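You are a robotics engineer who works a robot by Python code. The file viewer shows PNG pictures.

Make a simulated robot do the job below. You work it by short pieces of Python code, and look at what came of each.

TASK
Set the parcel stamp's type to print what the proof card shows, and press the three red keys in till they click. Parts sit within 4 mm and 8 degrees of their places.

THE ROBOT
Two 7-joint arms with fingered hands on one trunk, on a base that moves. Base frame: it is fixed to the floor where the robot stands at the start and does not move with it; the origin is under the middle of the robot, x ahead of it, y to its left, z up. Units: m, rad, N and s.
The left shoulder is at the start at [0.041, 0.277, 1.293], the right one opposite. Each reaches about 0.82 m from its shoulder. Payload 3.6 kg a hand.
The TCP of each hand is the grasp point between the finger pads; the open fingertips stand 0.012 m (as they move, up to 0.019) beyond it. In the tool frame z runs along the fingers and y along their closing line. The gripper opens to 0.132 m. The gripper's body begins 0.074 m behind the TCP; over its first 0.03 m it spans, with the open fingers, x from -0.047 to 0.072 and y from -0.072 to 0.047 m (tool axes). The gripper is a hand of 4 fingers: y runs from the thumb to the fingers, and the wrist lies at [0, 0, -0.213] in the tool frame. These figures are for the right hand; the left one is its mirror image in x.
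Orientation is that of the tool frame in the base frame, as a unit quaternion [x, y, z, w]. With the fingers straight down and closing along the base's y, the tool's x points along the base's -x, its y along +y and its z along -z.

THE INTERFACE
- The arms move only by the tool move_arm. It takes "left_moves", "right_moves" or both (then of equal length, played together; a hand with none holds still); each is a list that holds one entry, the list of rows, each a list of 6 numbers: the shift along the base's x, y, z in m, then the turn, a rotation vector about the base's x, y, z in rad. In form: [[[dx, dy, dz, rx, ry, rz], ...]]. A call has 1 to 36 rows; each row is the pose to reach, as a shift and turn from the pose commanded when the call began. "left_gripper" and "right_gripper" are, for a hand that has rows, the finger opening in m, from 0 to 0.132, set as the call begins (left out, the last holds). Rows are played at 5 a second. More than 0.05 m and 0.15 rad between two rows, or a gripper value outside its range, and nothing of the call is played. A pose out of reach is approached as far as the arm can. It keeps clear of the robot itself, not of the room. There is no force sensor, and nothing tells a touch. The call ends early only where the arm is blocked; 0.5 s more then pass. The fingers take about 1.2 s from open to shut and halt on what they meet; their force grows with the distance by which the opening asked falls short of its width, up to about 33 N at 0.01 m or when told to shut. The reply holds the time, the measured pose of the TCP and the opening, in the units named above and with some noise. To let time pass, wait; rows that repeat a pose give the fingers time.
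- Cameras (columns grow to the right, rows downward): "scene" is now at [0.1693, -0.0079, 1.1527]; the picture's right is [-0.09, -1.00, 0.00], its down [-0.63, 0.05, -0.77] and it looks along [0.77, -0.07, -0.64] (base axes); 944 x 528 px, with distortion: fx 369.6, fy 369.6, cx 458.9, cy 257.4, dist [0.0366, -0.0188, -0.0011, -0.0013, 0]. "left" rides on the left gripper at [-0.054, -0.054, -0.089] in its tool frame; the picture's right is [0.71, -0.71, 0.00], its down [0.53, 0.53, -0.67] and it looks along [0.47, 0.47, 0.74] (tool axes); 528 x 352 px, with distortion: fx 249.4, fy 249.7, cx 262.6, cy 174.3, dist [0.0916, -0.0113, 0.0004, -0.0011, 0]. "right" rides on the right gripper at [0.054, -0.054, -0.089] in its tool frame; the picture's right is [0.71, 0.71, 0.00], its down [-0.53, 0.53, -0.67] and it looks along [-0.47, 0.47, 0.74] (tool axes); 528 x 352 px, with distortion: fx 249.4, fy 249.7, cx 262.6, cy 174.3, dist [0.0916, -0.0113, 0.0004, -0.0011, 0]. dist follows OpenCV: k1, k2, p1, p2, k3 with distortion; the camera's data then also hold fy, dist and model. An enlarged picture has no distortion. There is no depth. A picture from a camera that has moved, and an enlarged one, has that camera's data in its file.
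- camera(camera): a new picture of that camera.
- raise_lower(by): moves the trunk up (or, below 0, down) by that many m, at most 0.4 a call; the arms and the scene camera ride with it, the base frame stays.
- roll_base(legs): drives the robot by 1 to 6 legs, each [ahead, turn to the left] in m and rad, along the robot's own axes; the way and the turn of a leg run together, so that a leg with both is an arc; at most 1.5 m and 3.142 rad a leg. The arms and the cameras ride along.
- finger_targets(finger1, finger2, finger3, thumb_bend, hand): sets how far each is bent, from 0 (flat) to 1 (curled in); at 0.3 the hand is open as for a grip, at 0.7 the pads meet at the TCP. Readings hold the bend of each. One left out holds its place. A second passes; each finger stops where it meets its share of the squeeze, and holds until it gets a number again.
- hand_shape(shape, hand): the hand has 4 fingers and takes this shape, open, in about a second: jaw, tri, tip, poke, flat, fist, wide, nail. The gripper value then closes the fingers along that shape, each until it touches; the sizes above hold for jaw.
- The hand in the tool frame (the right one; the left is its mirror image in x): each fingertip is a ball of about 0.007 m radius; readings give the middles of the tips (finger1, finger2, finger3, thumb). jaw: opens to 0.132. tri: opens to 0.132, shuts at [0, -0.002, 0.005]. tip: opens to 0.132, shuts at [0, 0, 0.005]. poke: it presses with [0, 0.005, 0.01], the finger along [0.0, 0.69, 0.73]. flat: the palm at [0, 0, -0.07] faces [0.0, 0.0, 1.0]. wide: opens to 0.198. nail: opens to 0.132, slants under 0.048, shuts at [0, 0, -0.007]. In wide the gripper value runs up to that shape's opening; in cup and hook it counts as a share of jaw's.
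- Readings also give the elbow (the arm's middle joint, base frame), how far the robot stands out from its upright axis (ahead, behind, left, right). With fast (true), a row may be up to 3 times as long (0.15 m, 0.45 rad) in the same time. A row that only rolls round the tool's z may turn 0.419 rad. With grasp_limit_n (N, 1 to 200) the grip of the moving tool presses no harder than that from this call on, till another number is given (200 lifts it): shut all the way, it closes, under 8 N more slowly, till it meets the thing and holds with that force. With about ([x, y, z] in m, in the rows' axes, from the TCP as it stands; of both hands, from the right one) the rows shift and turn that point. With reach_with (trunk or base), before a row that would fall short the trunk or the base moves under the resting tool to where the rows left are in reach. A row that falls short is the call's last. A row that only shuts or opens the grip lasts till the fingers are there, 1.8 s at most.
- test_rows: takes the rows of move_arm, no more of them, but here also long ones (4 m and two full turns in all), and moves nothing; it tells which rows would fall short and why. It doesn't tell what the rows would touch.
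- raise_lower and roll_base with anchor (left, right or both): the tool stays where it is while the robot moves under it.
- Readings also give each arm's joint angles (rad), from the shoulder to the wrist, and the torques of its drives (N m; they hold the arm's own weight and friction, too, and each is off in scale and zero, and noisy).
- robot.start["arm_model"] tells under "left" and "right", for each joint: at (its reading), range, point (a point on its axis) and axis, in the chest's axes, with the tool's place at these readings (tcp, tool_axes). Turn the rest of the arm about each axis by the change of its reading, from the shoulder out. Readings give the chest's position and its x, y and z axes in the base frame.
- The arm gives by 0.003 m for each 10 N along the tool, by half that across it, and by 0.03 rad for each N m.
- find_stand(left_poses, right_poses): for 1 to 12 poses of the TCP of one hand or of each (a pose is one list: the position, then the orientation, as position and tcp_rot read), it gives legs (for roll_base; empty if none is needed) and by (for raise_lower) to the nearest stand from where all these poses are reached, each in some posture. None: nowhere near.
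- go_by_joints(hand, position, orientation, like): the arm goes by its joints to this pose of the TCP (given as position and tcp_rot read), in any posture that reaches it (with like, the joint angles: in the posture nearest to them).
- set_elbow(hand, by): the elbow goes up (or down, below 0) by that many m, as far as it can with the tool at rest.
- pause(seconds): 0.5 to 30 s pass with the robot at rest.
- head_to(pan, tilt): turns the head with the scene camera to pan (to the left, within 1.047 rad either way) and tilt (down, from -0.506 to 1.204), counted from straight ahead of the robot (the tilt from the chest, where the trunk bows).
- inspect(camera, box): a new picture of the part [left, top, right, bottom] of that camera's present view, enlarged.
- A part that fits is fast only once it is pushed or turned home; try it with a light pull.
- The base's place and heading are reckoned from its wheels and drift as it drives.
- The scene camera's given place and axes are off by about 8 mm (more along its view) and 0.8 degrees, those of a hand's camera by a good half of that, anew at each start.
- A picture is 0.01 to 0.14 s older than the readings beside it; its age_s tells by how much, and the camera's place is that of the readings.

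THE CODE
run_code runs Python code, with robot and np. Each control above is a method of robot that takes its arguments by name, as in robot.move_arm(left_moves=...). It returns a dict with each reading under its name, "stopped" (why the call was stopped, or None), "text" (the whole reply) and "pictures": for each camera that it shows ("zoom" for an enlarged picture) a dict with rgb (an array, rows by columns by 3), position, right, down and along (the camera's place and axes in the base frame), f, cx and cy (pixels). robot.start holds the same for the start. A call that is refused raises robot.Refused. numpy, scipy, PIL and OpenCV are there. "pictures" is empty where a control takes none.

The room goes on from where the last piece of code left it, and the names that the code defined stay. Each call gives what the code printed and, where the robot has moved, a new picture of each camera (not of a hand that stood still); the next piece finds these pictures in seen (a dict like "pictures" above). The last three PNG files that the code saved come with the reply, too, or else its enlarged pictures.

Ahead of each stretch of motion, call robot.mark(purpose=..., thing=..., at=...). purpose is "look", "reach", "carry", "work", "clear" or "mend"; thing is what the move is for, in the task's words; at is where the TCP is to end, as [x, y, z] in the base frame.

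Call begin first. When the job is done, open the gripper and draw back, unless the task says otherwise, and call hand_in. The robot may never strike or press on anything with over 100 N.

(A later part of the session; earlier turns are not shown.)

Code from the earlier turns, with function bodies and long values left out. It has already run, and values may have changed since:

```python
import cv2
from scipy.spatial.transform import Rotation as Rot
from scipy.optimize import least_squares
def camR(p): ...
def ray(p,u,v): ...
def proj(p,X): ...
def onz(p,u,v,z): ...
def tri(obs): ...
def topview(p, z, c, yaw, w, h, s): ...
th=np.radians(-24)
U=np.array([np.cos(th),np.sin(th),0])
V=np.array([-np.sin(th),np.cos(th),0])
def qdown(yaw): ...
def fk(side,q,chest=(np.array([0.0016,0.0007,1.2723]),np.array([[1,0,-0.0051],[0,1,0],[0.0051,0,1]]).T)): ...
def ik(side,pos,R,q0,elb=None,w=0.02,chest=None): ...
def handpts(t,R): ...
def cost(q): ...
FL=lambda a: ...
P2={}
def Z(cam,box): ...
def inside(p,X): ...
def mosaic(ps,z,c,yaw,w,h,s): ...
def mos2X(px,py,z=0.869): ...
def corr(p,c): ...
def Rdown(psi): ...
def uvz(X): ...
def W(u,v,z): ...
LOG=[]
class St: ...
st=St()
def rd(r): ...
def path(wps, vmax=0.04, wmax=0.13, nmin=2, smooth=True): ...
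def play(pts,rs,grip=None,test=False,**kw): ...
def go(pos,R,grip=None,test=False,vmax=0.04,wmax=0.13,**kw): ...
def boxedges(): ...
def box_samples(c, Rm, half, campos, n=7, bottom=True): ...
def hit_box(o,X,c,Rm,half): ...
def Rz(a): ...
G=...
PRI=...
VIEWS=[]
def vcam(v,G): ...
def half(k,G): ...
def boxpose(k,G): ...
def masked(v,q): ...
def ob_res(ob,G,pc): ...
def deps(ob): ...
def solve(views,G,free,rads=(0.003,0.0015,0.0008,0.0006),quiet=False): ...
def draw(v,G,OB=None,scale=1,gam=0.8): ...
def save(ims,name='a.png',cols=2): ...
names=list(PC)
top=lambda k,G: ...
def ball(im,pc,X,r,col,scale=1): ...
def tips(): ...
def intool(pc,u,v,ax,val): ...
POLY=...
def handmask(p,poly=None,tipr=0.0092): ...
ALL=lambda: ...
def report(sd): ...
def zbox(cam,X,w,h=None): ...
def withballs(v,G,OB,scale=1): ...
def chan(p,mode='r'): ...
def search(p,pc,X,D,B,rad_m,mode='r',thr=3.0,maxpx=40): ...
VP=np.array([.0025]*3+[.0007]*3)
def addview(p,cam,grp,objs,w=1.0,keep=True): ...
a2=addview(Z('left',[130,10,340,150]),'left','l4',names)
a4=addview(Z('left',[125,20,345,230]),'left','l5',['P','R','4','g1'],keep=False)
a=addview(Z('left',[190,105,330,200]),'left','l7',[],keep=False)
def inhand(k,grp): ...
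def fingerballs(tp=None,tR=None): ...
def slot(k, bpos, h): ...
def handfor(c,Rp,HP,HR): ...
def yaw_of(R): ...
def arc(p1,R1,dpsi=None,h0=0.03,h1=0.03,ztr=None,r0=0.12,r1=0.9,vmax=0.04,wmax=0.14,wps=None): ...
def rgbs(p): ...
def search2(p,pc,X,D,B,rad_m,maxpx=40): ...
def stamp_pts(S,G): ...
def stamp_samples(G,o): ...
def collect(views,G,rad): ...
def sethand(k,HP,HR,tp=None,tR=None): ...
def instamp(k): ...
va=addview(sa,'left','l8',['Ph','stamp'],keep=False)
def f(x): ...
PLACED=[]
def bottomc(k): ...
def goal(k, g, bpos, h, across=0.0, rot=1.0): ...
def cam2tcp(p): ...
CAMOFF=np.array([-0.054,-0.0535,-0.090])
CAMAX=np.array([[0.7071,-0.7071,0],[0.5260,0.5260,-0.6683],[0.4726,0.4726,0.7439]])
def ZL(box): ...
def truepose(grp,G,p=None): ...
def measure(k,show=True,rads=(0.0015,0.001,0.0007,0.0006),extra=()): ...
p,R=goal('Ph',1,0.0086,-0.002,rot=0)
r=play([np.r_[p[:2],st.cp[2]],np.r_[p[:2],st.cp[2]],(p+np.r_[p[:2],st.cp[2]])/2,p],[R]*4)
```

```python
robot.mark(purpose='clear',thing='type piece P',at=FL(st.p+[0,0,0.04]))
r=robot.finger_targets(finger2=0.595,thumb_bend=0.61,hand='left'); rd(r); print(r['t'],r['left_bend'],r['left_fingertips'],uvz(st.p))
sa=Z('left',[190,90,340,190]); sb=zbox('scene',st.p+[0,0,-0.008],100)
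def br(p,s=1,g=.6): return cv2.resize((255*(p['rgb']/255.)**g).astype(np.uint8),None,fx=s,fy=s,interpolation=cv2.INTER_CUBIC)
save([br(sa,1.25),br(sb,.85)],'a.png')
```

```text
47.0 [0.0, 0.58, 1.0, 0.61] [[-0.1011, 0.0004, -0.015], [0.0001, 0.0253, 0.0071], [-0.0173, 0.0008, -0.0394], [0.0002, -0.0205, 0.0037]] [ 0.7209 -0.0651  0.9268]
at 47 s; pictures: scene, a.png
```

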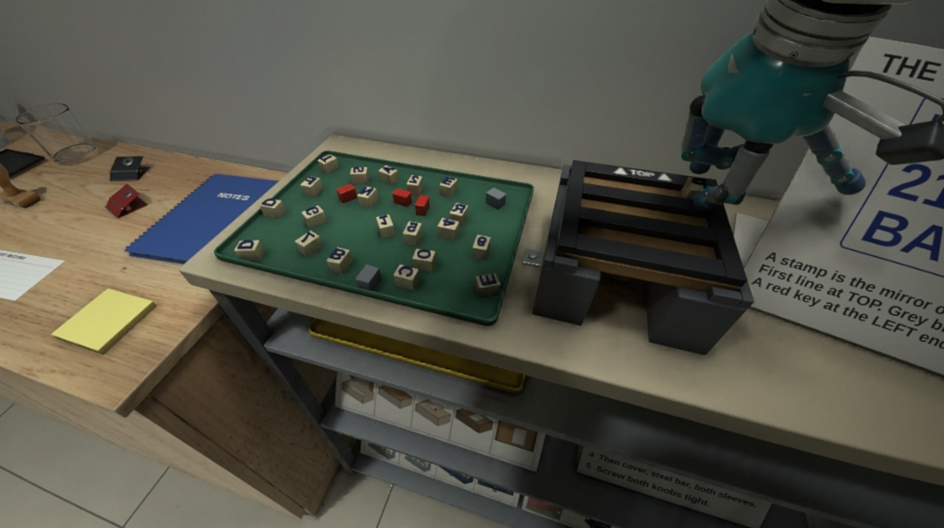

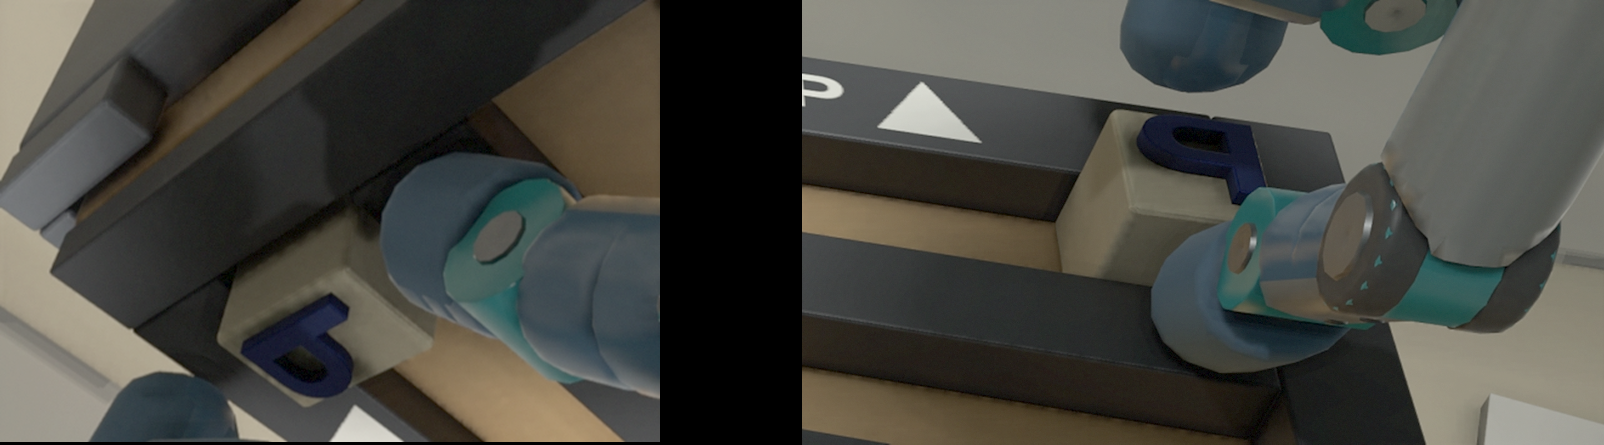

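```python
sa['position']=0.7*(st.p+st.R.apply(CAMOFF))+0.3*np.array(sa['position'])
ca_=corr(sa,G['cal_left']+st.vl); cb_=corr(sb,G['cal_scene'])
oa=np.array([(381,240),(386,205),(400,176),(425,158),(386,270),(400,292)])/1.25
ob_=(np.array([(1152,305),(1160,270),(1180,243),(1160,338),(1185,362),(1225,373),(1262,367)])-[802,0])/0.85
def f(x):
    e=[]
    for pc,Q in ((ca_,oa),(cb_,ob_)):
        for q in Q:
            o,d=ray(pc,*q); w=x[:3]-o; e.append(np.linalg.norm(w-d*(w@d))-x[3])
    return np.array(e)*1e3
s=least_squares(f,np.r_[tips()[3],0.0078]); print(s.fun,s.x[3]); print('sphere in tool',st.R.inv().apply(s.x[:3]-st.p)*1e3,'over ribs',(s.x[2]-G['stamp'][3])*1e3, 'reading',st.r['left_fingertips'][3])
```

```text
[-0.1108 -0.187   0.0537 -0.1471  0.2278  0.3247 -0.1488 -0.2504 -0.1757  0.1943  0.292   0.1458 -0.2185] 0.008835690297154237
sphere in tool [  0.3092 -18.6189   0.3645] over ribs 8.633186168011676 reading [0.0002, -0.0205, 0.0037]
at 47 s; pictures: none, as the robot has not moved
```

```python
x=G['stamp']
def flatpose(g,bpos,across=0): 
    c,Rp=slot(g,bpos,-G['sdim'][3]); c=c+Rz(x[2])@np.array([across,0,0]); return np.r_[c,G['stamp'][2],0,0]
G['p_Pz']=flatpose(1,0.0083); PLACED.append('Pz'); TRAY=[k for k in names if k!='P']
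def fingerspheres(tp,tR,gap):
    S=[]; o=gap/2
    for sg in (1,-1):
        for y,z,rr in [(0.0075,0.0025,0.008),(0.013,-0.003,0.0095),(0.019,-0.011,0.008),(0.025,-0.024,0.009),(0.030-0.15*(gap-0.033),-0.037,0.0095),(0.028,-0.06,0.01)]: S.append(((0,sg*(o+y),z),rr,'pinch'))
        for x_,z,rr in [(0.093,-0.0105,0.009),(0.084,-0.021,0.009),(0.074,-0.034,0.009),(0.063,-0.047,0.0105),(0.05,-0.064,0.011)]: S.append(((sg*x_,0,z),rr,'side'))
    S+= [((-0.06,-0.06,-0.092),0.02,'cam'),((0,0,-0.115),0.05,'palm')]
    return [(tp+tR.apply(c),rr,n) for c,rr,n in S]
def dbox(p,c,Rm,h): return np.linalg.norm(np.maximum(np.abs(Rm.T@(p-c))-h,0))
def clearance(k,tp,tR,gap,others=None):
    res={}
    for p,rr,n in fingerspheres(tp,tR,gap):
        for j in (TRAY if others is None else others):
            if j==k: continue
            c,Rm,h=boxpose(j,G); d=dbox(p,c,Rm,h)
            if j[0] not in 'Kg': d=min(d,dbox(p,c+[0,0,0.002],Rm,h*[0.7,0.8,1]))
            res[(n,j)]=min(res.get((n,j),1),d-rr)
        res[(n,'wall')]=min(res.get((n,'wall'),1),0.868-p@U-rr)
        xs=G['stamp']; res[(n,'stamp')]=min(res.get((n,'stamp'),1),dbox(p,np.r_[xs[:2],xs[3]-0.05],Rz(xs[2]),np.array([0.079,0.079,0.044]))-rr,dbox(p,np.r_[xs[:2],xs[3]-0.05],Rz(xs[2]),np.array([0.07,0.07,0.05]))-rr)
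    return sorted([(round(v*1e3,1),k_) for k_,v in res.items()])[:3]
order=['O','S','T','E1','D1','2','1','g1','D2','E2','C','B','A','G','g2','4','7','K2','K3','K1']
left=list(TRAY)
for k in order:
    for off in (-np.pi/2,):
        print(k,round(np.degrees(G['p_'+k][2]-th)),clearance(k,top(k,G)-[0,0,0.0005],Rdown(G['p_'+k][2]+off),0.031,left))
    left.remove(k)
robot.mark(purpose='clear',thing='type piece P',at=FL(st.p+[0,0,0.04]))
r=go(st.cp+[0,0,0.04],st.cR,vmax=0.015)
robot.mark(purpose='reach',thing='type piece O',at=FL(top('O',G)))
r=play(*arc(top('O',G)+[0,0,0.04],Rdown(G['p_O'][2]-np.pi/2),ztr=0.97),grip=0.031); print(r['left_shape'],r['left_bend'],r['left_fingertips'])
```

```text
Traceback (most recent call last):
  File "code51", line 5, in <module>
    G['p_Pz']=flatpose(1,0.0083); PLACED.append('Pz'); TRAY=[k for k in names if k!='P']
              ~~~~~~~~^^^^^^^^^^
  File "code51", line 4, in flatpose
    c,Rp=slot(g,bpos,-G['sdim'][3]); c=c+Rz(x[2])@np.array([across,0,0]); return np.r_[c,G['stamp'][2],0,0]
         ~~~~^^^^^^^^^^^^^^^^^^^^^^
  File "code41", line 46, in slot
    x=G['stamp']; Lg,Wg,pit,dep=G['sdim']
                  ^^^^^^^^^^^^^
ValueError: too many values to unpack (expected 4)
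at 47 s; pictures: none, as the robot has not moved
```

```python
def slot(k,bpos,h):
    x=G['stamp']; Lg,Wg,pit,dep=G['sdim'][:4]
    return np.array([x[0],x[1],x[3]])+Rz(x[2])@np.array([k*pit,-Lg/2+bpos,h+G['dim'][2]/2]),Rot.from_euler('z',x[2])
def flatpose(g,bpos,across=0): 
    c,Rp=slot(g,bpos,-G['sdim'][3]); c=c+Rz(G['stamp'][2])@np.array([across,0,0]); return np.r_[c,G['stamp'][2],0,0]
G['p_Pz']=flatpose(1,0.0083); PLACED.append('Pz'); TRAY=[k for k in names if k!='P']
def fingerspheres(tp,tR,gap):
    S=[]; o=gap/2
    for sg in (1,-1):
        for y,z,rr in [(0.0085,0.0025,0.008),(0.014,-0.003,0.0095),(0.019,-0.011,0.008),(0.025,-0.024,0.009),(0.030-0.15*(gap-0.033),-0.037,0.0095),(0.028,-0.06,0.01)]: S.append(((0,sg*(o+y),z),rr,'pinch'))
        for x_,z,rr in [(0.093,-0.0105,0.009),(0.084,-0.021,0.009),(0.074,-0.034,0.009),(0.063,-0.047,0.0105),(0.05,-0.064,0.011)]: S.append(((sg*x_,0,z),rr,'side'))
    S+= [((-0.06,-0.06,-0.092),0.02,'cam'),((0,0,-0.115),0.05,'palm')]
    return [(tp+tR.apply(c),rr,n) for c,rr,n in S]
def dbox(p,c,Rm,h): return np.linalg.norm(np.maximum(np.abs(Rm.T@(p-c))-h,0))
def clearance(k,tp,tR,gap,others=None):
    res={}
    for p,rr,n in fingerspheres(tp,tR,gap):
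        for j in (TRAY if others is None else others):
            if j==k: continue
            c,Rm,h=boxpose(j,G); d=dbox(p,c,Rm,h)
            if j[0] not in 'Kg': d=min(d,dbox(p,c+[0,0,0.002],Rm,h*[0.7,0.8,1]))
            res[(n,j)]=min(res.get((n,j),1),d-rr)
        res[(n,'wall')]=min(res.get((n,'wall'),1),0.868-p@U-rr)
        xs=G['stamp']; res[(n,'stamp')]=min(res.get((n,'stamp'),1),dbox(p,np.r_[xs[:2],xs[3]-0.05],Rz(xs[2]),np.array([0.079,0.079,0.044]))-rr,dbox(p,np.r_[xs[:2],xs[3]-0.05],Rz(xs[2]),np.array([0.07,0.07,0.05]))-rr)
    return sorted([(round(float(v)*1e3,1),k_) for k_,v in res.items()])[:3]
order=['O','S','T','E1','D1','2','1','g1','D2','E2','C','B','A','G','g2','4','7','K2','K3','K1']
left=list(TRAY)
for k in order:
    print(k,round(np.degrees(G['p_'+k][2]-th)),clearance(k,top(k,G)-[0,0,0.0005],Rdown(G['p_'+k][2]-np.pi/2),0.031,left))
    left.remove(k)
robot.mark(purpose='clear',thing='type piece P',at=FL(st.p+[0,0,0.04]))
r=go(st.cp+[0,0,0.04],st.cR,vmax=0.015)
robot.mark(purpose='reach',thing='type piece O',at=FL(top('O',G)))
r=play(*arc(top('O',G)+[0,0,0.04],Rdown(G['p_O'][2]-np.pi/2),ztr=0.97),grip=0.031); print(r['left_shape'],r['left_bend'],r['left_fingertips'])
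```

```text
O 95 [(8.3, ('side', 'R')), (10.8, ('pinch', 'C')), (15.5, ('side', 'K3'))]
S 110 [(-7.1, ('pinch', 'A')), (-0.4, ('cam', 'wall')), (-0.3, ('side', 'wall'))]
T 155 [(-18.3, ('cam', 'wall')), (3.1, ('side', 'N')), (11.5, ('side', 'K1'))]
E1 170 [(-1.7, ('cam', 'wall')), (0.7, ('side', 'A')), (2.6, ('pinch', 'K3'))]
D1 -90 [(9.1, ('pinch', 'G')), (11.3, ('side', 'D2')), (21.1, ('side', 'F'))]
2 4 [(-7.0, ('pinch', 'K2')), (4.4, ('side', 'g1')), (7.1, ('pinch', 'K3'))]
1 -143 [(-1.0, ('side', '7')), (-0.9, ('side', 'R')), (5.4, ('pinch', '5'))]
g1 62 [(-1.0, ('side', '4')), (4.6, ('side', 'wall')), (18.4, ('side', 'R'))]
D2 -72 [(11.3, ('pinch', '7')), (28.0, ('side', 'F')), (40.8, ('pinch', 'G'))]
E2 -62 [(-0.7, ('pinch', 'stamp')), (5.5, ('side', '4')), (8.6, ('side', 'R'))]
C 87 [(-4.9, ('pinch', 'g2')), (1.1, ('side', '4')), (9.4, ('side', 'R'))]
B 178 [(24.1, ('side', '7')), (24.8, ('pinch', 'g2')), (27.9, ('pinch', '7'))]
A 74 [(-13.9, ('side', 'wall')), (13.7, ('side', 'G')), (17.1, ('pinch', 'K2'))]
G -34 [(10.5, ('pinch', 'K1')), (18.1, ('pinch', 'N')), (20.5, ('side', 'g2'))]
g2 -5 [(5.0, ('side', '7')), (27.6, ('pinch', '5')), (60.2, ('pinch', '4'))]
4 -93 [(0.1, ('pinch', '5')), (1.9, ('pinch', '9')), (15.4, ('pinch', 'R'))]
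7 -20 [(47.6, ('pinch', 'N')), (50.3, ('pinch', 'K1')), (53.3, ('side', 'F'))]
K2 81 [(-7.0, ('pinch', 'K3')), (-0.6, ('pinch', 'N')), (24.9, ('pinch', 'K1'))]
K3 3 [(2.2, ('side', 'K1')), (4.8, ('side', 'N')), (5.1, ('pinch', '5'))]
K1 -39 [(3.4, ('pinch', 'N')), (19.9, ('pinch', 'F')), (26.0, ('side', '5'))]
t 48.8 uvz [ 0.7228 -0.0643  0.9659] err mm [ 0.3 -1.3 -1. ] rot mrad [-2. -0. -2.] gap 0.0907 
t 52.2 uvz [0.64   0.1875 0.8853] err mm [-0.5 -0.4  1.7] rot mrad [ 4.  1. -3.] gap 0.0322 
tip [0.04, 0.61, 0.06, 0.6] [[-0.0969, 0.0005, -0.0104], [-0.0001, 0.0221, 0.0054], [0.0958, -0.0009, -0.0087], [0.0007, -0.0221, 0.0049]]
at 52 s; pictures: scene, left
```

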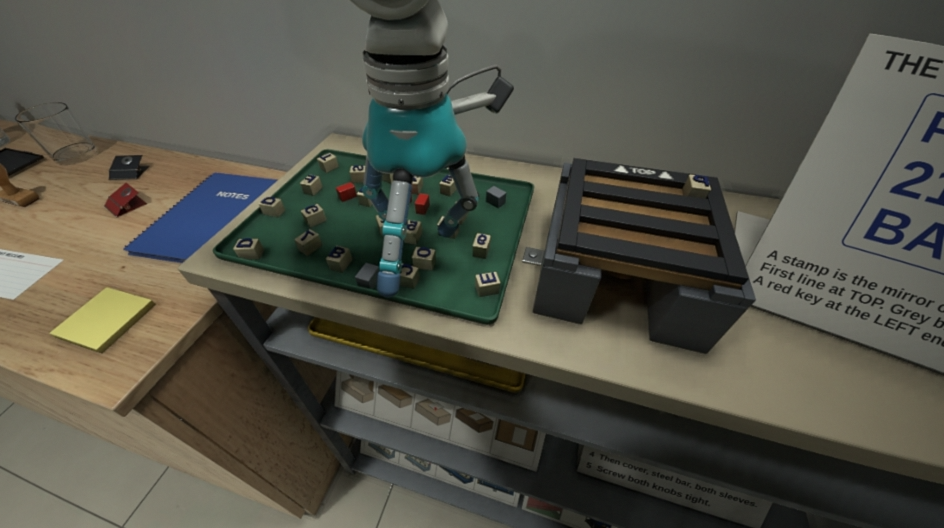

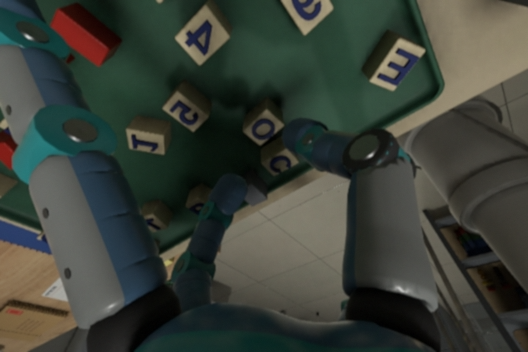

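```python
st.poly=[[(0,5),(45,15),(75,45),(90,100),(126,135),(128,160),(183,300),(183,352),(0,352)],[(335,170),(385,160),(415,215),(440,310),(440,352),(345,352)]]
def look_tray(k,show=False):
    st.n+=1; gl='l%d'%st.n
    vs=[addview(ZL(bx),'left',gl,TRAY,keep=False) for bx in ([190,70,350,190],[110,0,440,220])]
    FB=fingerballs(*truepose(gl,G))
    for v in vs: v['balls']=FB; v['mask']=handmask(v['p'],st.poly)
    PRI['v_'+gl]=(np.zeros(6),np.array([.003]*3+[.001]*3))
    OB,sd=solve(vs,G,['v_'+gl],rads=(0.002,0.0012,0.0007))
    tp,tR=truepose(gl,G); print('true-reading mm',np.round(uvz(tp-st.p)*1e3,1),'piece top in tool',np.round(tR.inv().apply(top(k,G)-tp)*1e3,1))
    st.tv=vs; st.tOB=OB; st.gl=gl
    if show: save([draw(v,G,OB,1.25,0.6) for v in vs],'b.png')
    return tp,tR
tp,tR=look_tray('O',True)
r=go(st.cp+(top('O',G)+[0,0,-0.0005]-tp),st.cR,vmax=0.015)
tp,tR=look_tray('O')
def shut(N=10):
    r=robot.move_arm(left_moves=[[[0,0,0,0,0,0]]],left_gripper=0.0,grasp_limit_n=N); rd(r); print('shut t',r['t'],'gap',r['left_finger_gap'],r['left_fingertips'],uvz(st.p)); return r
r=shut()
sa=ZL([190,95,340,195]); sb=zbox('scene',st.p+[0,0,-0.006],100)
save([br(sa,1.25),br(sb,.85)],'a.png')
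```

```text
n 432 median |r| 0.61 inl 0.96
true-reading mm [ 1.4 -1.1 -1.1] piece top in tool [ 0.8  1.4 40.6]
t 53.1 uvz [0.6392 0.1901 0.8443] err mm [-0.2  0.7  1.8] rot mrad [ 5.  3. -5.] gap 0.0322 
n 218 median |r| 0.8 inl 0.94
true-reading mm [-0.1 -1.8 -0.4] piece top in tool [-1.3 -0.5  0.3]
shut t 54.2 gap 0.0183 [[-0.0924, 0.0002, -0.007], [0.0, 0.0151, 0.0045], [0.0933, 0.0001, -0.0074], [0.0007, -0.0149, 0.0053]] [0.6392 0.1906 0.8446]
at 54 s; pictures: scene, left, b.png, a.png
```

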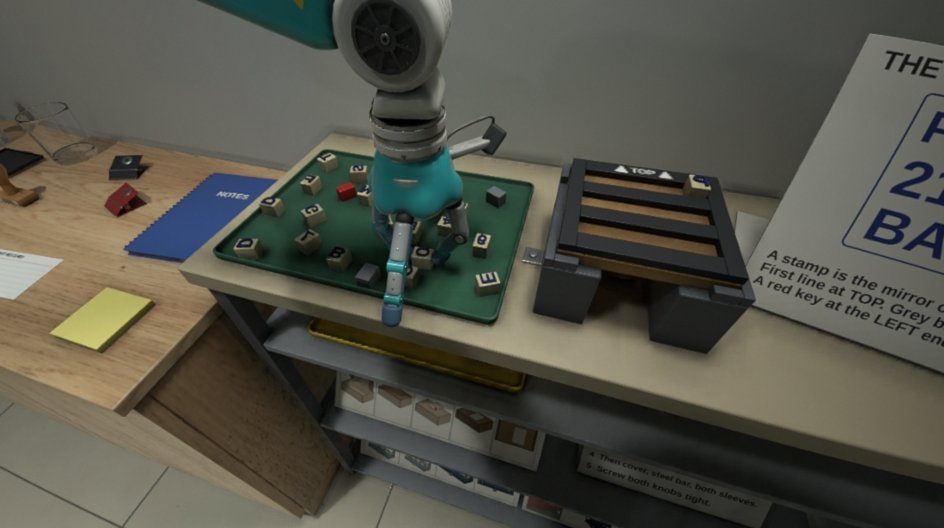

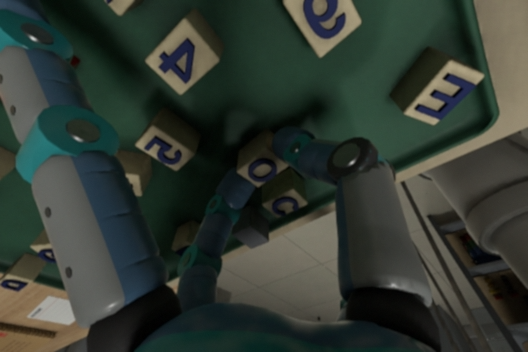

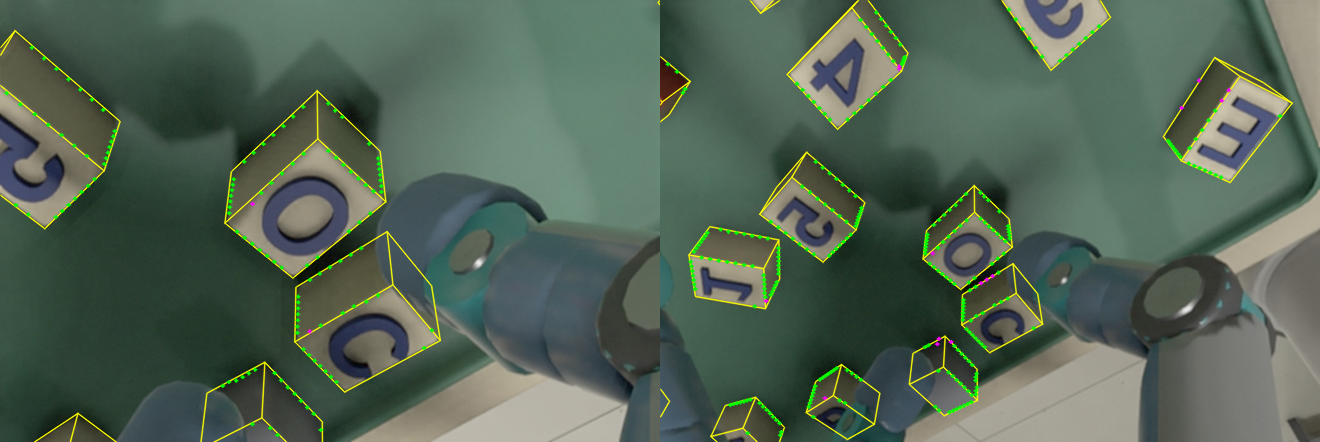

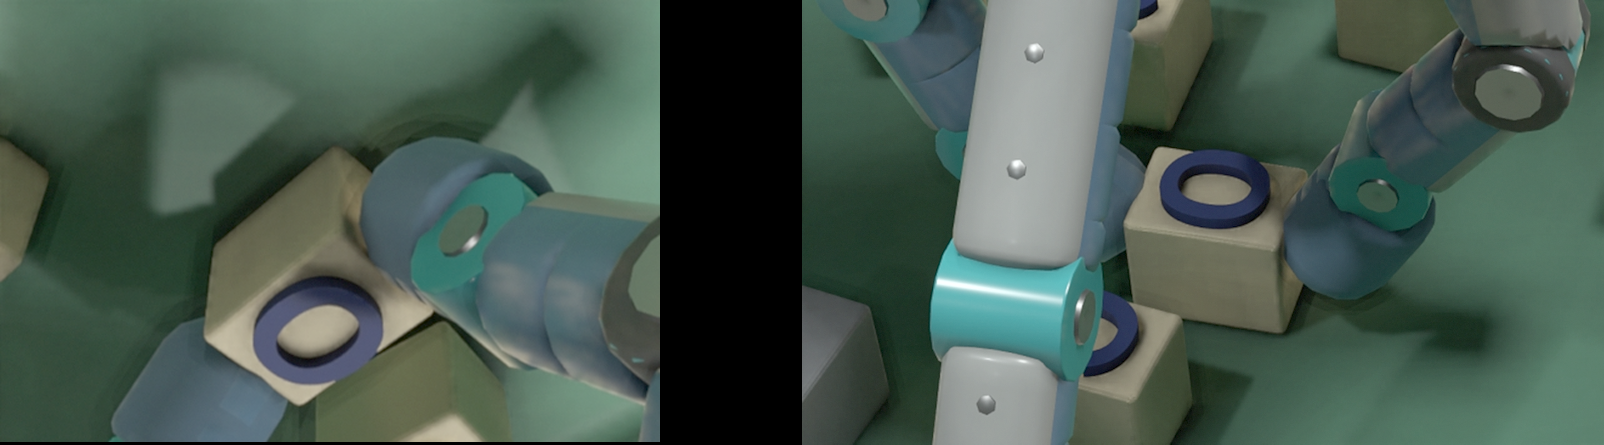

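```python
def grip_fit(k):
    st.n+=1; gl,gs='l%d'%st.n,'s%d'%st.n; kh=k+'h'
    if k in TRAY: TRAY.remove(k)
    for v in VIEWS: pass
    x=G['p_'+k]; G['p_'+kh]=np.r_[x[:2],G['ztop'][0]-G['dim'][2]/2,x[2],0,0]; objs=[kh]+TRAY
    vs=[addview(ZL(bx),'left',gl,objs,keep=False) for bx in ([190,95,340,195],[110,0,440,220])]
    G['v_'+gl]=G['v_'+st.gl].copy()*0.7; PRI['v_'+gl]=(G['v_'+gl].copy(),VP)
    tp,tR=truepose(gl,G); l=tR.inv().apply(G['p_'+kh][:3]-tp); l[1]=0; G['p_'+kh][:3]=tp+tR.apply(l)
    vs.append(addview(zbox('scene',G['p_'+kh][:3],110),'scene',gs,objs,keep=False))
    FB=fingerballs(tp,tR)+[(p,rr+0.003) for p,rr,n in fingerspheres(tp,tR,0.02) if n!='pinch']
    for v in vs: v['balls']=FB if v['cam']=='scene' else FB[:18]; v['n']=10; v['mask']=handmask(v['p'],st.poly) if v['cam']=='left' else None
    PRI['p_'+kh]=(G['p_'+kh].copy(),np.array([.001,.001,.0005,.04,.03,.03]))
    OB,sd=solve(vs,G,['p_'+kh,'v_'+gl,'v_'+gs],rads=(0.0015,0.001,0.0006)); st.gl=gl
    st.HP,st.HR=inhand(kh,gl); st.gv=vs; st.gOB=OB
    return kh
st.off={}   # learned: true minus commanded at the stamp, by hand turn
def carry(kh,g,bpos,h=0.003,dpsi=None,ztr=0.962,wps=None):
    c,Rp=slot(g,bpos,h)
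    if kh[0] in 'Kg' or kh[0]=='O':
        if st.flip: Rp=Rp*Rot.from_euler('z',np.pi)
    p1,R1=handfor(c,Rp,st.HP,st.HR); key='A' if R1.apply([0,1,0])@U>0.7 else 'B' if R1.apply([0,1,0])@U<-0.7 else 'N'
    st.key=key; p1=p1-st.off.get(key,np.zeros(3))
    robot.mark(purpose='carry',thing=st.thing,at=FL(p1-[0,0,h+0.002]))
    pts,rs=arc(p1,R1,dpsi=dpsi,ztr=ztr,wps=wps); t=play(pts,rs,test=True)['text']
    if not t.startswith('every row'): print(t); raise Exception('reach')
    return play(pts,rs)
st.flip=False; st.thing='type piece O'
kh=grip_fit('O')
r=carry(kh,1,0.0244+0.0035); print(r['left_finger_gap'],r['left_joint angles'])
st.vl=np.array([.0015,.002,-.002,-.0009,.001,.0004])
measure(kh,extra=['Pz']); instamp('Pz'); print('true-cmd',uvz(truepose(st.gl,G)[0]-st.cp)*1e3)
```

```text
n 426 median |r| 0.67 inl 0.95
in hand mm [-0.9  0.4  8.5] turn about tool xyz deg [ 0.7 -0.8  0.1]
t 57.9 uvz [ 0.7225 -0.0425  0.9341] err mm [-3.8  1.   0.4] rot mrad [5. 1. 1.] gap 0.0 
0.0 [1.395, 0.141, -1.435, 0.89, -1.676, 1.339, -1.963]
n 548 median |r| 0.21 inl 0.96
in hand mm [-0.9  1.2  7.9] turn about tool xyz deg [ 0.7 -0.9  0.3]
Oh groove 1 bottom centre: across -2.55, from right end 28.25, over ribs 4.12 mm; tilt(u,v),yaw deg [ 0.1 -0.1 -0.3]
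   view corr [ 0.8  0.5 -0.1 -0.5  0.  -0. ] pts [17, 2, 17, 6]
Pz groove 1 bottom centre: across 0.39, from right end 7.46, over ribs -6.74 mm; tilt(u,v),yaw deg [-0.2 -3.1 -1.1]
true-cmd [-3.3585  0.3126  0.5664]
at 58 s; pictures: scene, left, a.png
```

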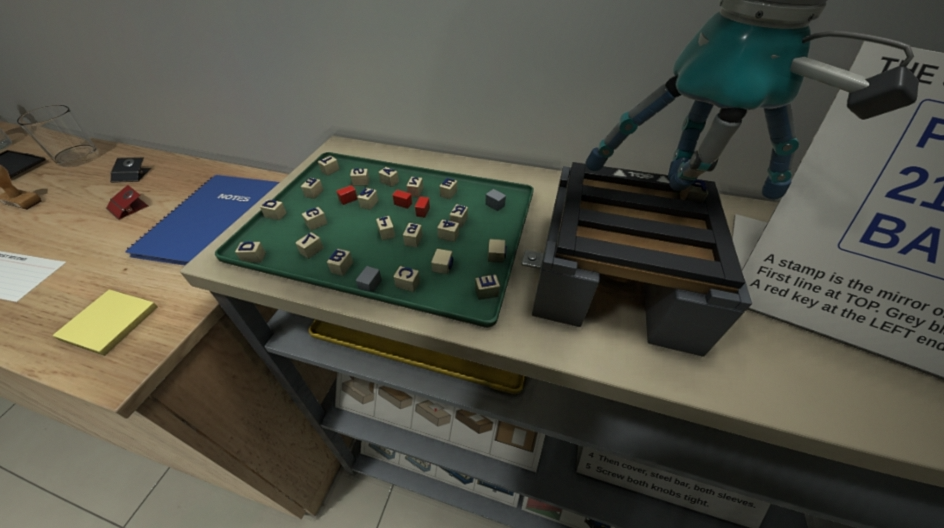

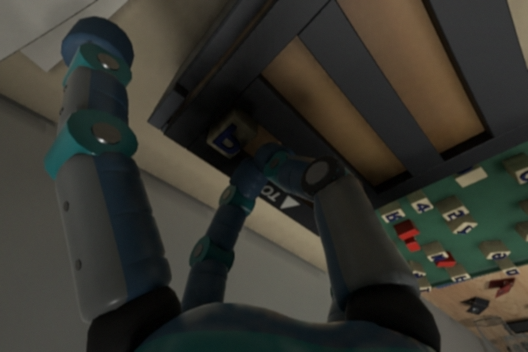

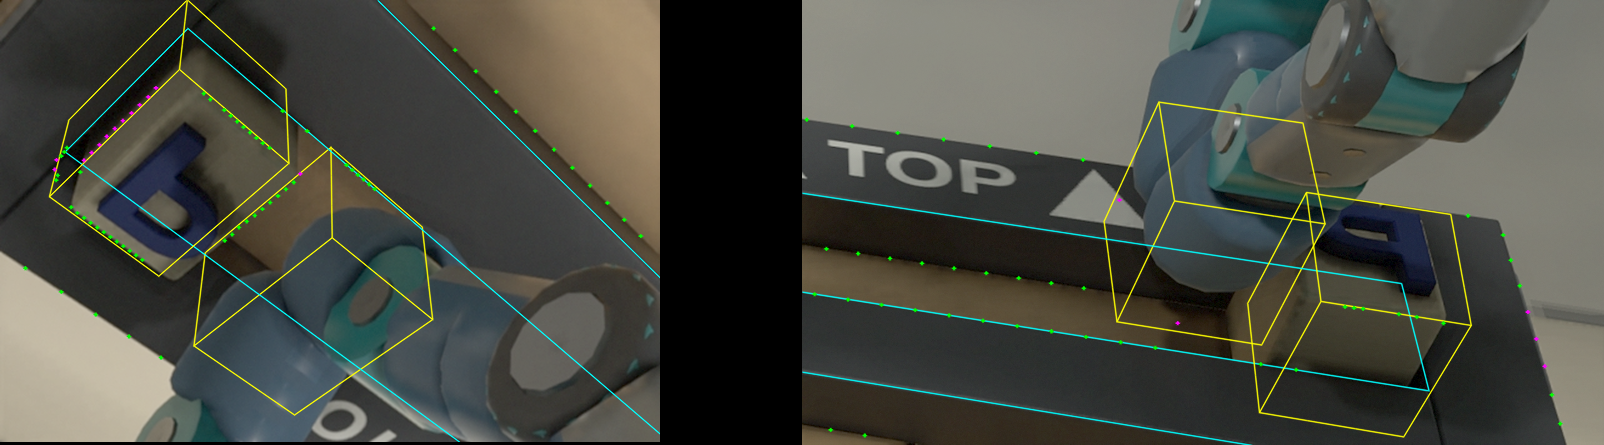

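```python
z1=Z('scene',[400,215,530,305]); z2=Z('left',[390,150,528,260])
save([br(z1,1,.75),br(z2,1.4,.6)],'a.png')
```

```text
at 58 s; pictures: a.png
```

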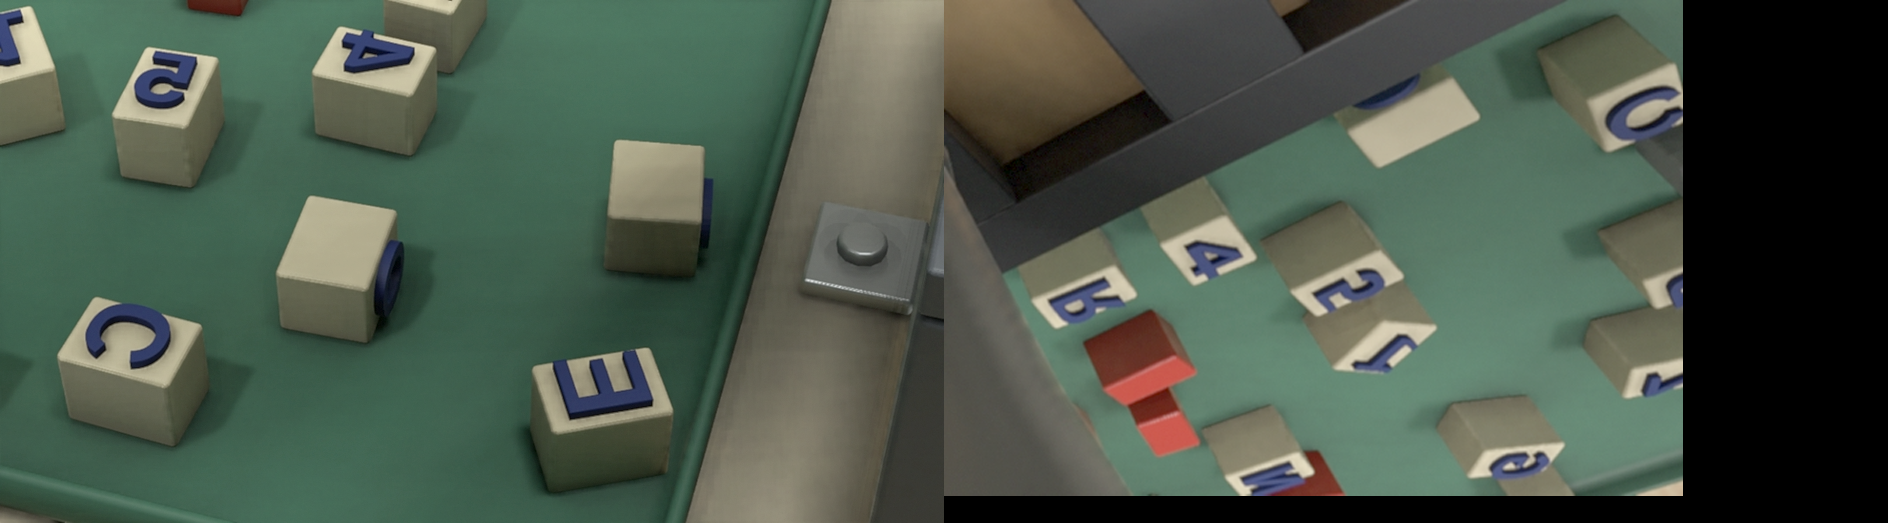

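```python
def toolview(p,cal,tp,tR,xv,half=0.06,s=9000,zc=-0.015):
    pc=corr({k:x for k,x in p.items() if k[0]!='_'},cal); Wd=int(2*half*s); Hh=int(0.07*s)
    yy,zz=np.meshgrid((np.arange(Wd)-Wd/2)/s,(np.arange(Hh)-Hh/2)/s+zc)
    X=tp+tR.apply(np.c_[np.full(yy.size,xv),yy.ravel(),zz.ravel()]); q=proj(pc,X).astype(np.float32)
    im=cv2.remap((255*(p['rgb']/255.)**.6).astype(np.uint8),q[:,0].reshape(Hh,Wd),q[:,1].reshape(Hh,Wd),cv2.INTER_CUBIC)
    for y in np.arange(-0.055,0.056,0.005):
        x=int(Wd/2+y*s); cv2.line(im,(x,0),(x,Hh),(255,255,0) if abs(y)<1e-6 else (200,120,0) if round(y*200)%2==0 else (120,80,0),1)
        if round(y*200)%2==0: cv2.putText(im,str(int(round(y*1e3))),(x+2,14),0,0.45,(255,255,255))
    for z in np.arange(-0.045,0.02,0.005):
        y=int(Hh/2+(z-zc)*s); cv2.line(im,(0,y),(Wd,y),(255,255,0) if abs(z)<1e-6 else (200,120,0) if round(z*200)%2==0 else (120,80,0),1); cv2.putText(im,str(int(round(z*1e3))),(2,y-2),0,0.45,(255,255,255))
    return im
a_=toolview(P2['sB_f'],G['cal_scene'],np.array([0.7186,-0.1470,1.0238]),Rot.from_quat([-0.041,0.999,0.003,-0.001]),0.0)
b_=toolview(sb,G['cal_scene']+G['v_s%d'%(st.n-1)],W(0.6392,0.1889,0.8442),Rdown(G['p_O'][2]-np.pi/2),0.0)
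save([a_[:,440:],b_[:,:640]],'a.png')
```

```text
at 58 s; pictures: a.png
```

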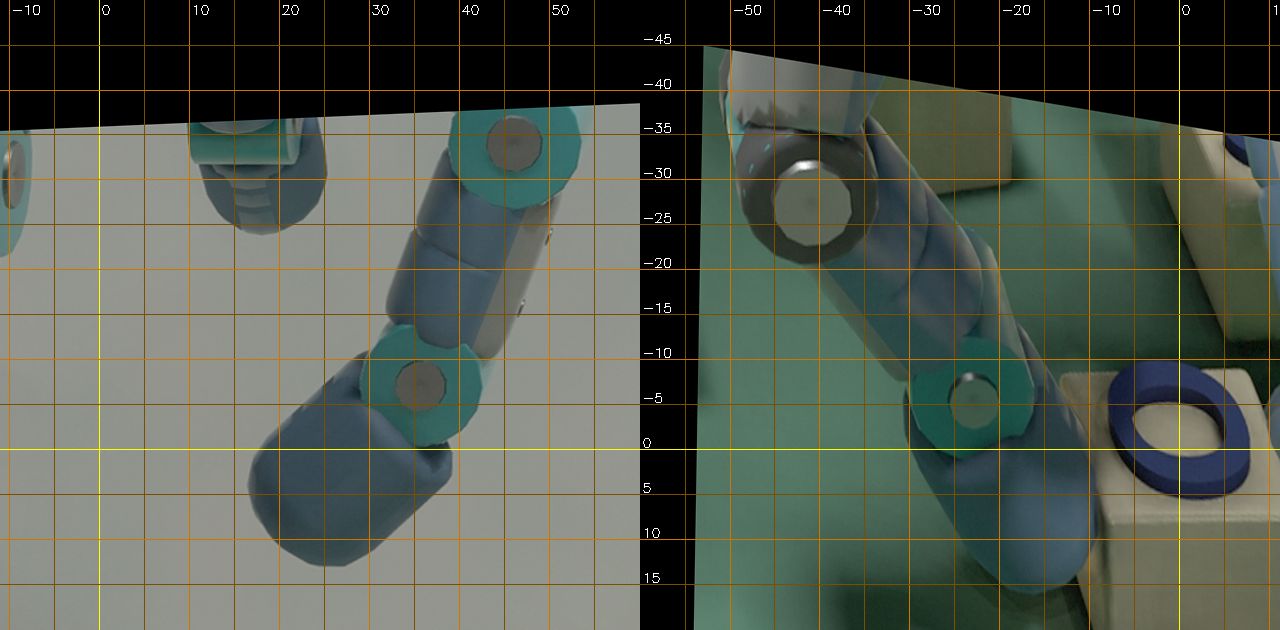

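```python
st.n+=1; gs='s%d'%st.n
TRAY=[k for k in TRAY if k not in('9','O')]
def pose6(c,Rm):
    z=Rm[:,2]; ax=np.cross([0,0,1],z); rv=ax/(np.linalg.norm(ax)+1e-12)*np.arccos(np.clip(z[2],-1,1)); R0=Rot.from_rotvec(-rv).as_matrix()@Rm
    return np.r_[c,np.arctan2(R0[1,0],R0[0,0]),rv[:2]]
v=addview(z1,'scene',gs,TRAY,keep=False); OB,sd=solve([v],G,['v_'+gs],rads=(0.0015,0.0007)); pc=vcam(v,G); zf=G['ztop'][0]-G['dim'][2]
for k,cs_ in (('Of',[(310,197),(398,209),(370,272),(277,261)]),('9f',[(613,140),(705,146),(702,208),(608,203)])):
    X=np.array([onz(pc,*q,zf+0.016) for q in cs_]); e=(X[0]-X[3]+X[1]-X[2]); e[2]=0; e/=np.linalg.norm(e); n_=np.cross(e,[0,0,1])
    G['p_'+k]=pose6(X.mean(0)-[0,0,0.008],np.c_[e,np.cross(n_,e),n_]); print(k,uvz(G['p_'+k][:3]),np.degrees(np.arctan2(e@V,e@U)))
TRAY+=['Of','9f']; v['objs']=TRAY
def fingerspheres(tp,tR,gap):
    S=[]; o=gap/2
    for sg in (1,-1):
        for y,z,rr in [(0.0087,0.0035,0.0087),(0.014,-0.0015,0.009),(0.019,-0.0096,0.008),(0.024,-0.023,0.0087),(0.0295,-0.0366,0.009),(0.028,-0.06,0.01)]: S.append(((0,sg*(o+y),z),rr,'pinch'))
        for x_,z,rr in [(0.093,-0.0105,0.009),(0.084,-0.021,0.009),(0.074,-0.034,0.009),(0.063,-0.047,0.0105),(0.05,-0.064,0.011)]: S.append(((sg*x_,0,z),rr,'side'))
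    S+= [((-0.06,-0.06,-0.092),0.02,'cam'),((0,0,-0.115),0.05,'palm')]
    return [(tp+tR.apply(c),rr,n) for c,rr,n in S]
def blockers(k,tp,tR,gap,others=None,lim=2):
    res={}
    for p,rr,n in fingerspheres(tp,tR,gap):
        for j in (TRAY if others is None else others):
            if j==k: continue
            c,Rm,h=boxpose(j,G); d=dbox(p,c,Rm,h)
            if j[0] not in 'Kg': d=min(d,dbox(p,c+Rm[:,2]*0.002,Rm,h*[0.7,0.8,1]))
            res[(n,j)]=min(res.get((n,j),1),d-rr)
        res[(n,'wall')]=min(res.get((n,'wall'),1),0.868-p@U-rr)
        xs=G['stamp']; res[(n,'stamp')]=min(res.get((n,'stamp'),1),dbox(p,np.r_[xs[:2],xs[3]-0.05],Rz(xs[2]),np.array([0.079,0.079,0.044]))-rr,dbox(p,np.r_[xs[:2],xs[3]-0.05],Rz(xs[2]),np.array([0.07,0.07,0.05]))-rr)
    return ['%s-%s %.1f'%(*k_,v*1e3) for k_,v in sorted(res.items(),key=lambda a:a[1]) if v*1e3<lim]
for k in order[1:]:
    y=G['p_'+k][2]; tp=top(k,G)-[0,0,0.0005]; w=0.0127 if k[0]=='K' else 0.016
    print(k,round(np.degrees(y-th)),'LONG',blockers(k,tp,Rdown(y-np.pi/2),0.029),'flip',[b for b in blockers(k,tp,Rdown(y+np.pi/2),0.029) if b[:3]=='cam'],'NARROW',[b for b in blockers(k,tp,Rdown(y),w+0.007) if b[:3]!='cam'])
save([draw(v,G,OB,1,0.75)],'a.png')
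```

```text
n 223 median |r| 0.54 inl 0.98
Of [0.6484 0.1697 0.8344] -0.848730207391907
9f [0.6811 0.1155 0.8344] 9.74138247340482
S 110 LONG ['pinch-A -8.0', 'cam-wall -0.4', 'side-wall -0.3'] flip [] NARROW ['pinch-K1 -1.7']
T 155 LONG ['cam-wall -18.3'] flip [] NARROW ['side-wall -11.7']
E1 170 LONG ['cam-wall -1.7', 'side-A 0.7'] flip [] NARROW ['side-wall -12.6', 'side-5 -0.4']
D1 -90 LONG [] flip [] NARROW []
2 4 LONG ['pinch-K2 -8.0', 'side-S -0.3'] flip [] NARROW ['side-wall -5.0', 'side-1 -1.0', 'pinch-E1 1.4']
1 -143 LONG ['side-7 -1.0', 'side-R -0.9'] flip [] NARROW ['side-C -1.0', 'pinch-5 1.7']
g1 62 LONG ['side-4 -1.0'] flip [] NARROW ['side-stamp -9.0']
D2 -72 LONG [] flip [] NARROW []
E2 -62 LONG ['pinch-stamp 1.4'] flip [] NARROW ['side-stamp -10.5']
C 87 LONG ['pinch-g2 -5.0', 'side-4 1.1'] flip [] NARROW ['side-B 1.4']
B 178 LONG ['side-C 0.6'] flip [] NARROW ['pinch-g2 1.2']
A 74 LONG ['side-wall -13.9', 'pinch-2 -0.0', 'pinch-S 0.6'] flip [] NARROW []
G -34 LONG ['side-B -0.6'] flip [] NARROW []
g2 -5 LONG [] flip [] NARROW ['pinch-C -1.5', 'pinch-B 0.2', 'side-5 1.6']
4 -93 LONG ['pinch-5 0.5', 'side-C 1.7'] flip [] NARROW ['pinch-R -9.0']
7 -20 LONG ['side-g2 1.0', 'side-D1 1.5'] flip [] NARROW ['side-N 0.3']
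K2 81 LONG ['pinch-K3 -8.0', 'pinch-N 0.2'] flip [] NARROW ['pinch-2 -9.0', 'side-R -0.2']
K3 3 LONG [] flip [] NARROW ['pinch-K2 -6.6']
K1 -39 LONG ['side-1 -0.3', 'side-T 0.4'] flip [] NARROW ['pinch-N -3.5']
at 58 s; pictures: a.png
```

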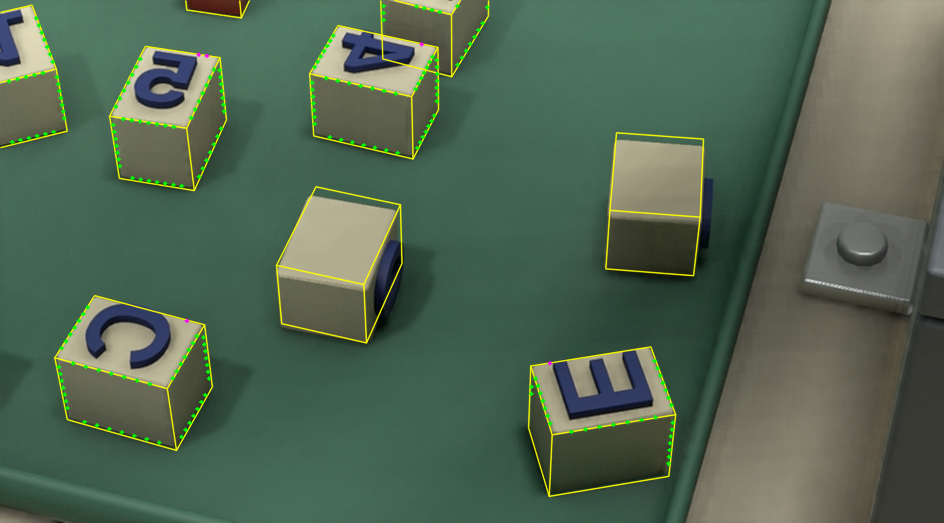

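```python
zj=Z('scene',[60,110,360,200]); zc=Z('scene',[760,20,944,160])
im=cv2.resize((255*(P2['l1']['rgb'][190:352,0:110]/255.)**.55).astype(np.uint8),None,fx=3,fy=3,interpolation=cv2.INTER_CUBIC)
save([br(zj,0.8,.7),im],'a.png'); save([br(zc,0.7,.6)],'b.png')
```

```text
at 58 s; pictures: a.png, b.png
```

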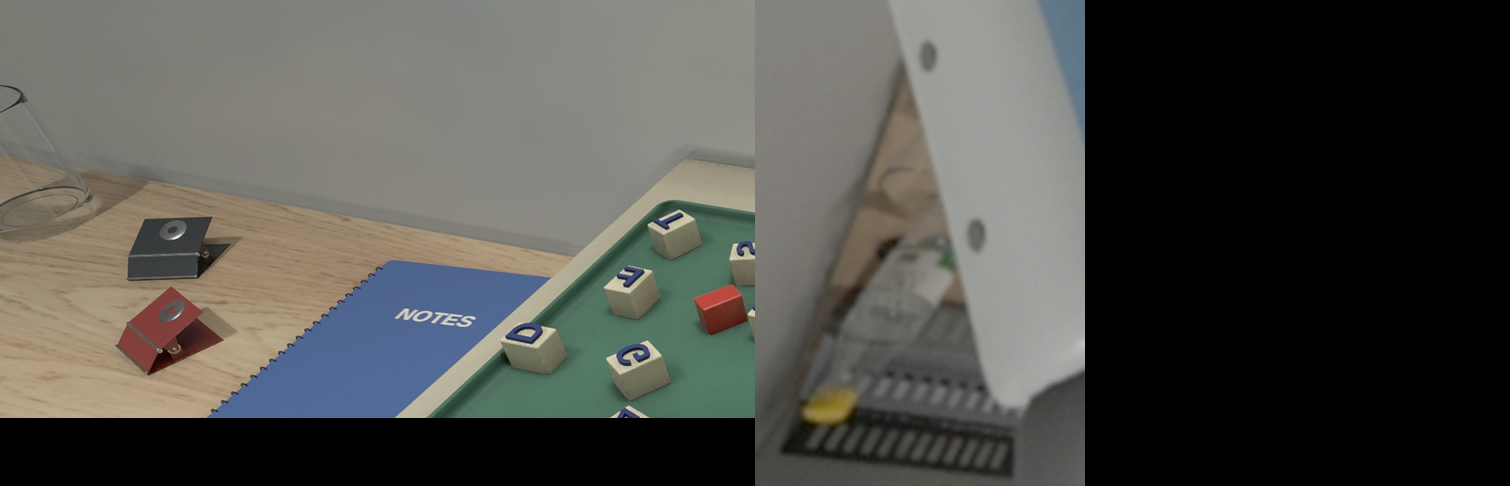

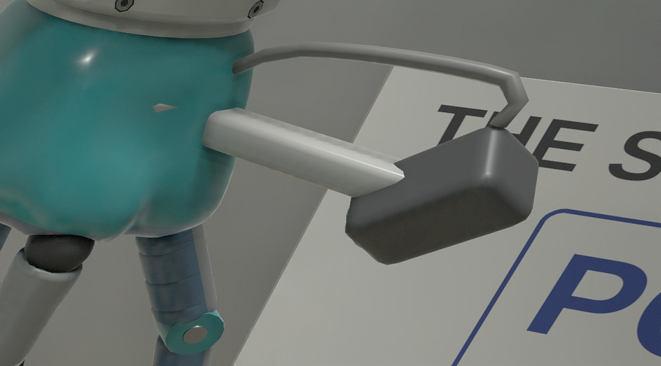

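```python
pc=corr(zj,G['cal_scene']); pl=corr({k:x for k,x in P2['l1'].items() if k[0]!='_'},G['cal_left']+G['v_l1'])
o,d1=ray(pc,150/.8,181/.8); _,d2=ray(pc,570/.8,258/.8); n_=np.cross(d1,d2)
for q in [((903-755)/3,190+70/3),((850-755)/3,190+220/3),((820-755)/3,190+310/3)]:
    o2_,d=ray(pl,*q); print(uvz(o2_+d*((o-o2_)@n_)/(d@n_)))
zt=G['ztop'][0]-0.0171-0.003
print('shelf back-left',uvz(onz(pc,688/.8,158/.8,zt)))
pw=corr(P2['sB_w'],G['cal_scene']); print('shelf back',uvz(onz(pw,0,188,zt)),uvz(onz(pw,220,220,zt)),uvz(onz(pw,900,320,zt)))
pcz=corr(zc,G['cal_scene'])
for q in [(385,263),(348,228),(535,205),(505,130)]:
    for zz in (-0.085,-0.1): print(q,zz,np.round(intool(pcz,q[0]/.7,q[1]/.7,2,zz)*1e3),end=' ')
    print()
print('front edge',uvz(onz(corr(P2['sB'],G['cal_scene']),182,268,zt)),uvz(onz(corr(P2['sB'],G['cal_scene']),700,390,zt)))
```

```text
[0.8902 0.9787 0.7271]
[0.8938 1.3271 0.7278]
[0.8928 1.6078 0.7316]
shelf back-left [0.8898 0.4441 0.8235]
shelf back [0.8854 0.1543 0.8235] [0.8853 0.0629 0.8235] [ 0.8844 -0.1852  0.8235]
(385, 263) -0.085 [-72. -42. -85.] (385, 263) -0.1 [ -47.  -82. -100.] 
(348, 228) -0.085 [-71. -21. -85.] (348, 228) -0.1 [ -46.  -64. -100.] 
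(535, 205) -0.085 [-128.   12.  -85.] (535, 205) -0.1 [ -96.  -35. -100.] 
(505, 130) -0.085 [-150.   80.  -85.] (505, 130) -0.1 [-115.   24. -100.] 
front edge [0.5655 0.4475 0.8235] [ 0.5715 -0.0834  0.8235]
at 58 s; pictures: none, as the robot has not moved
```

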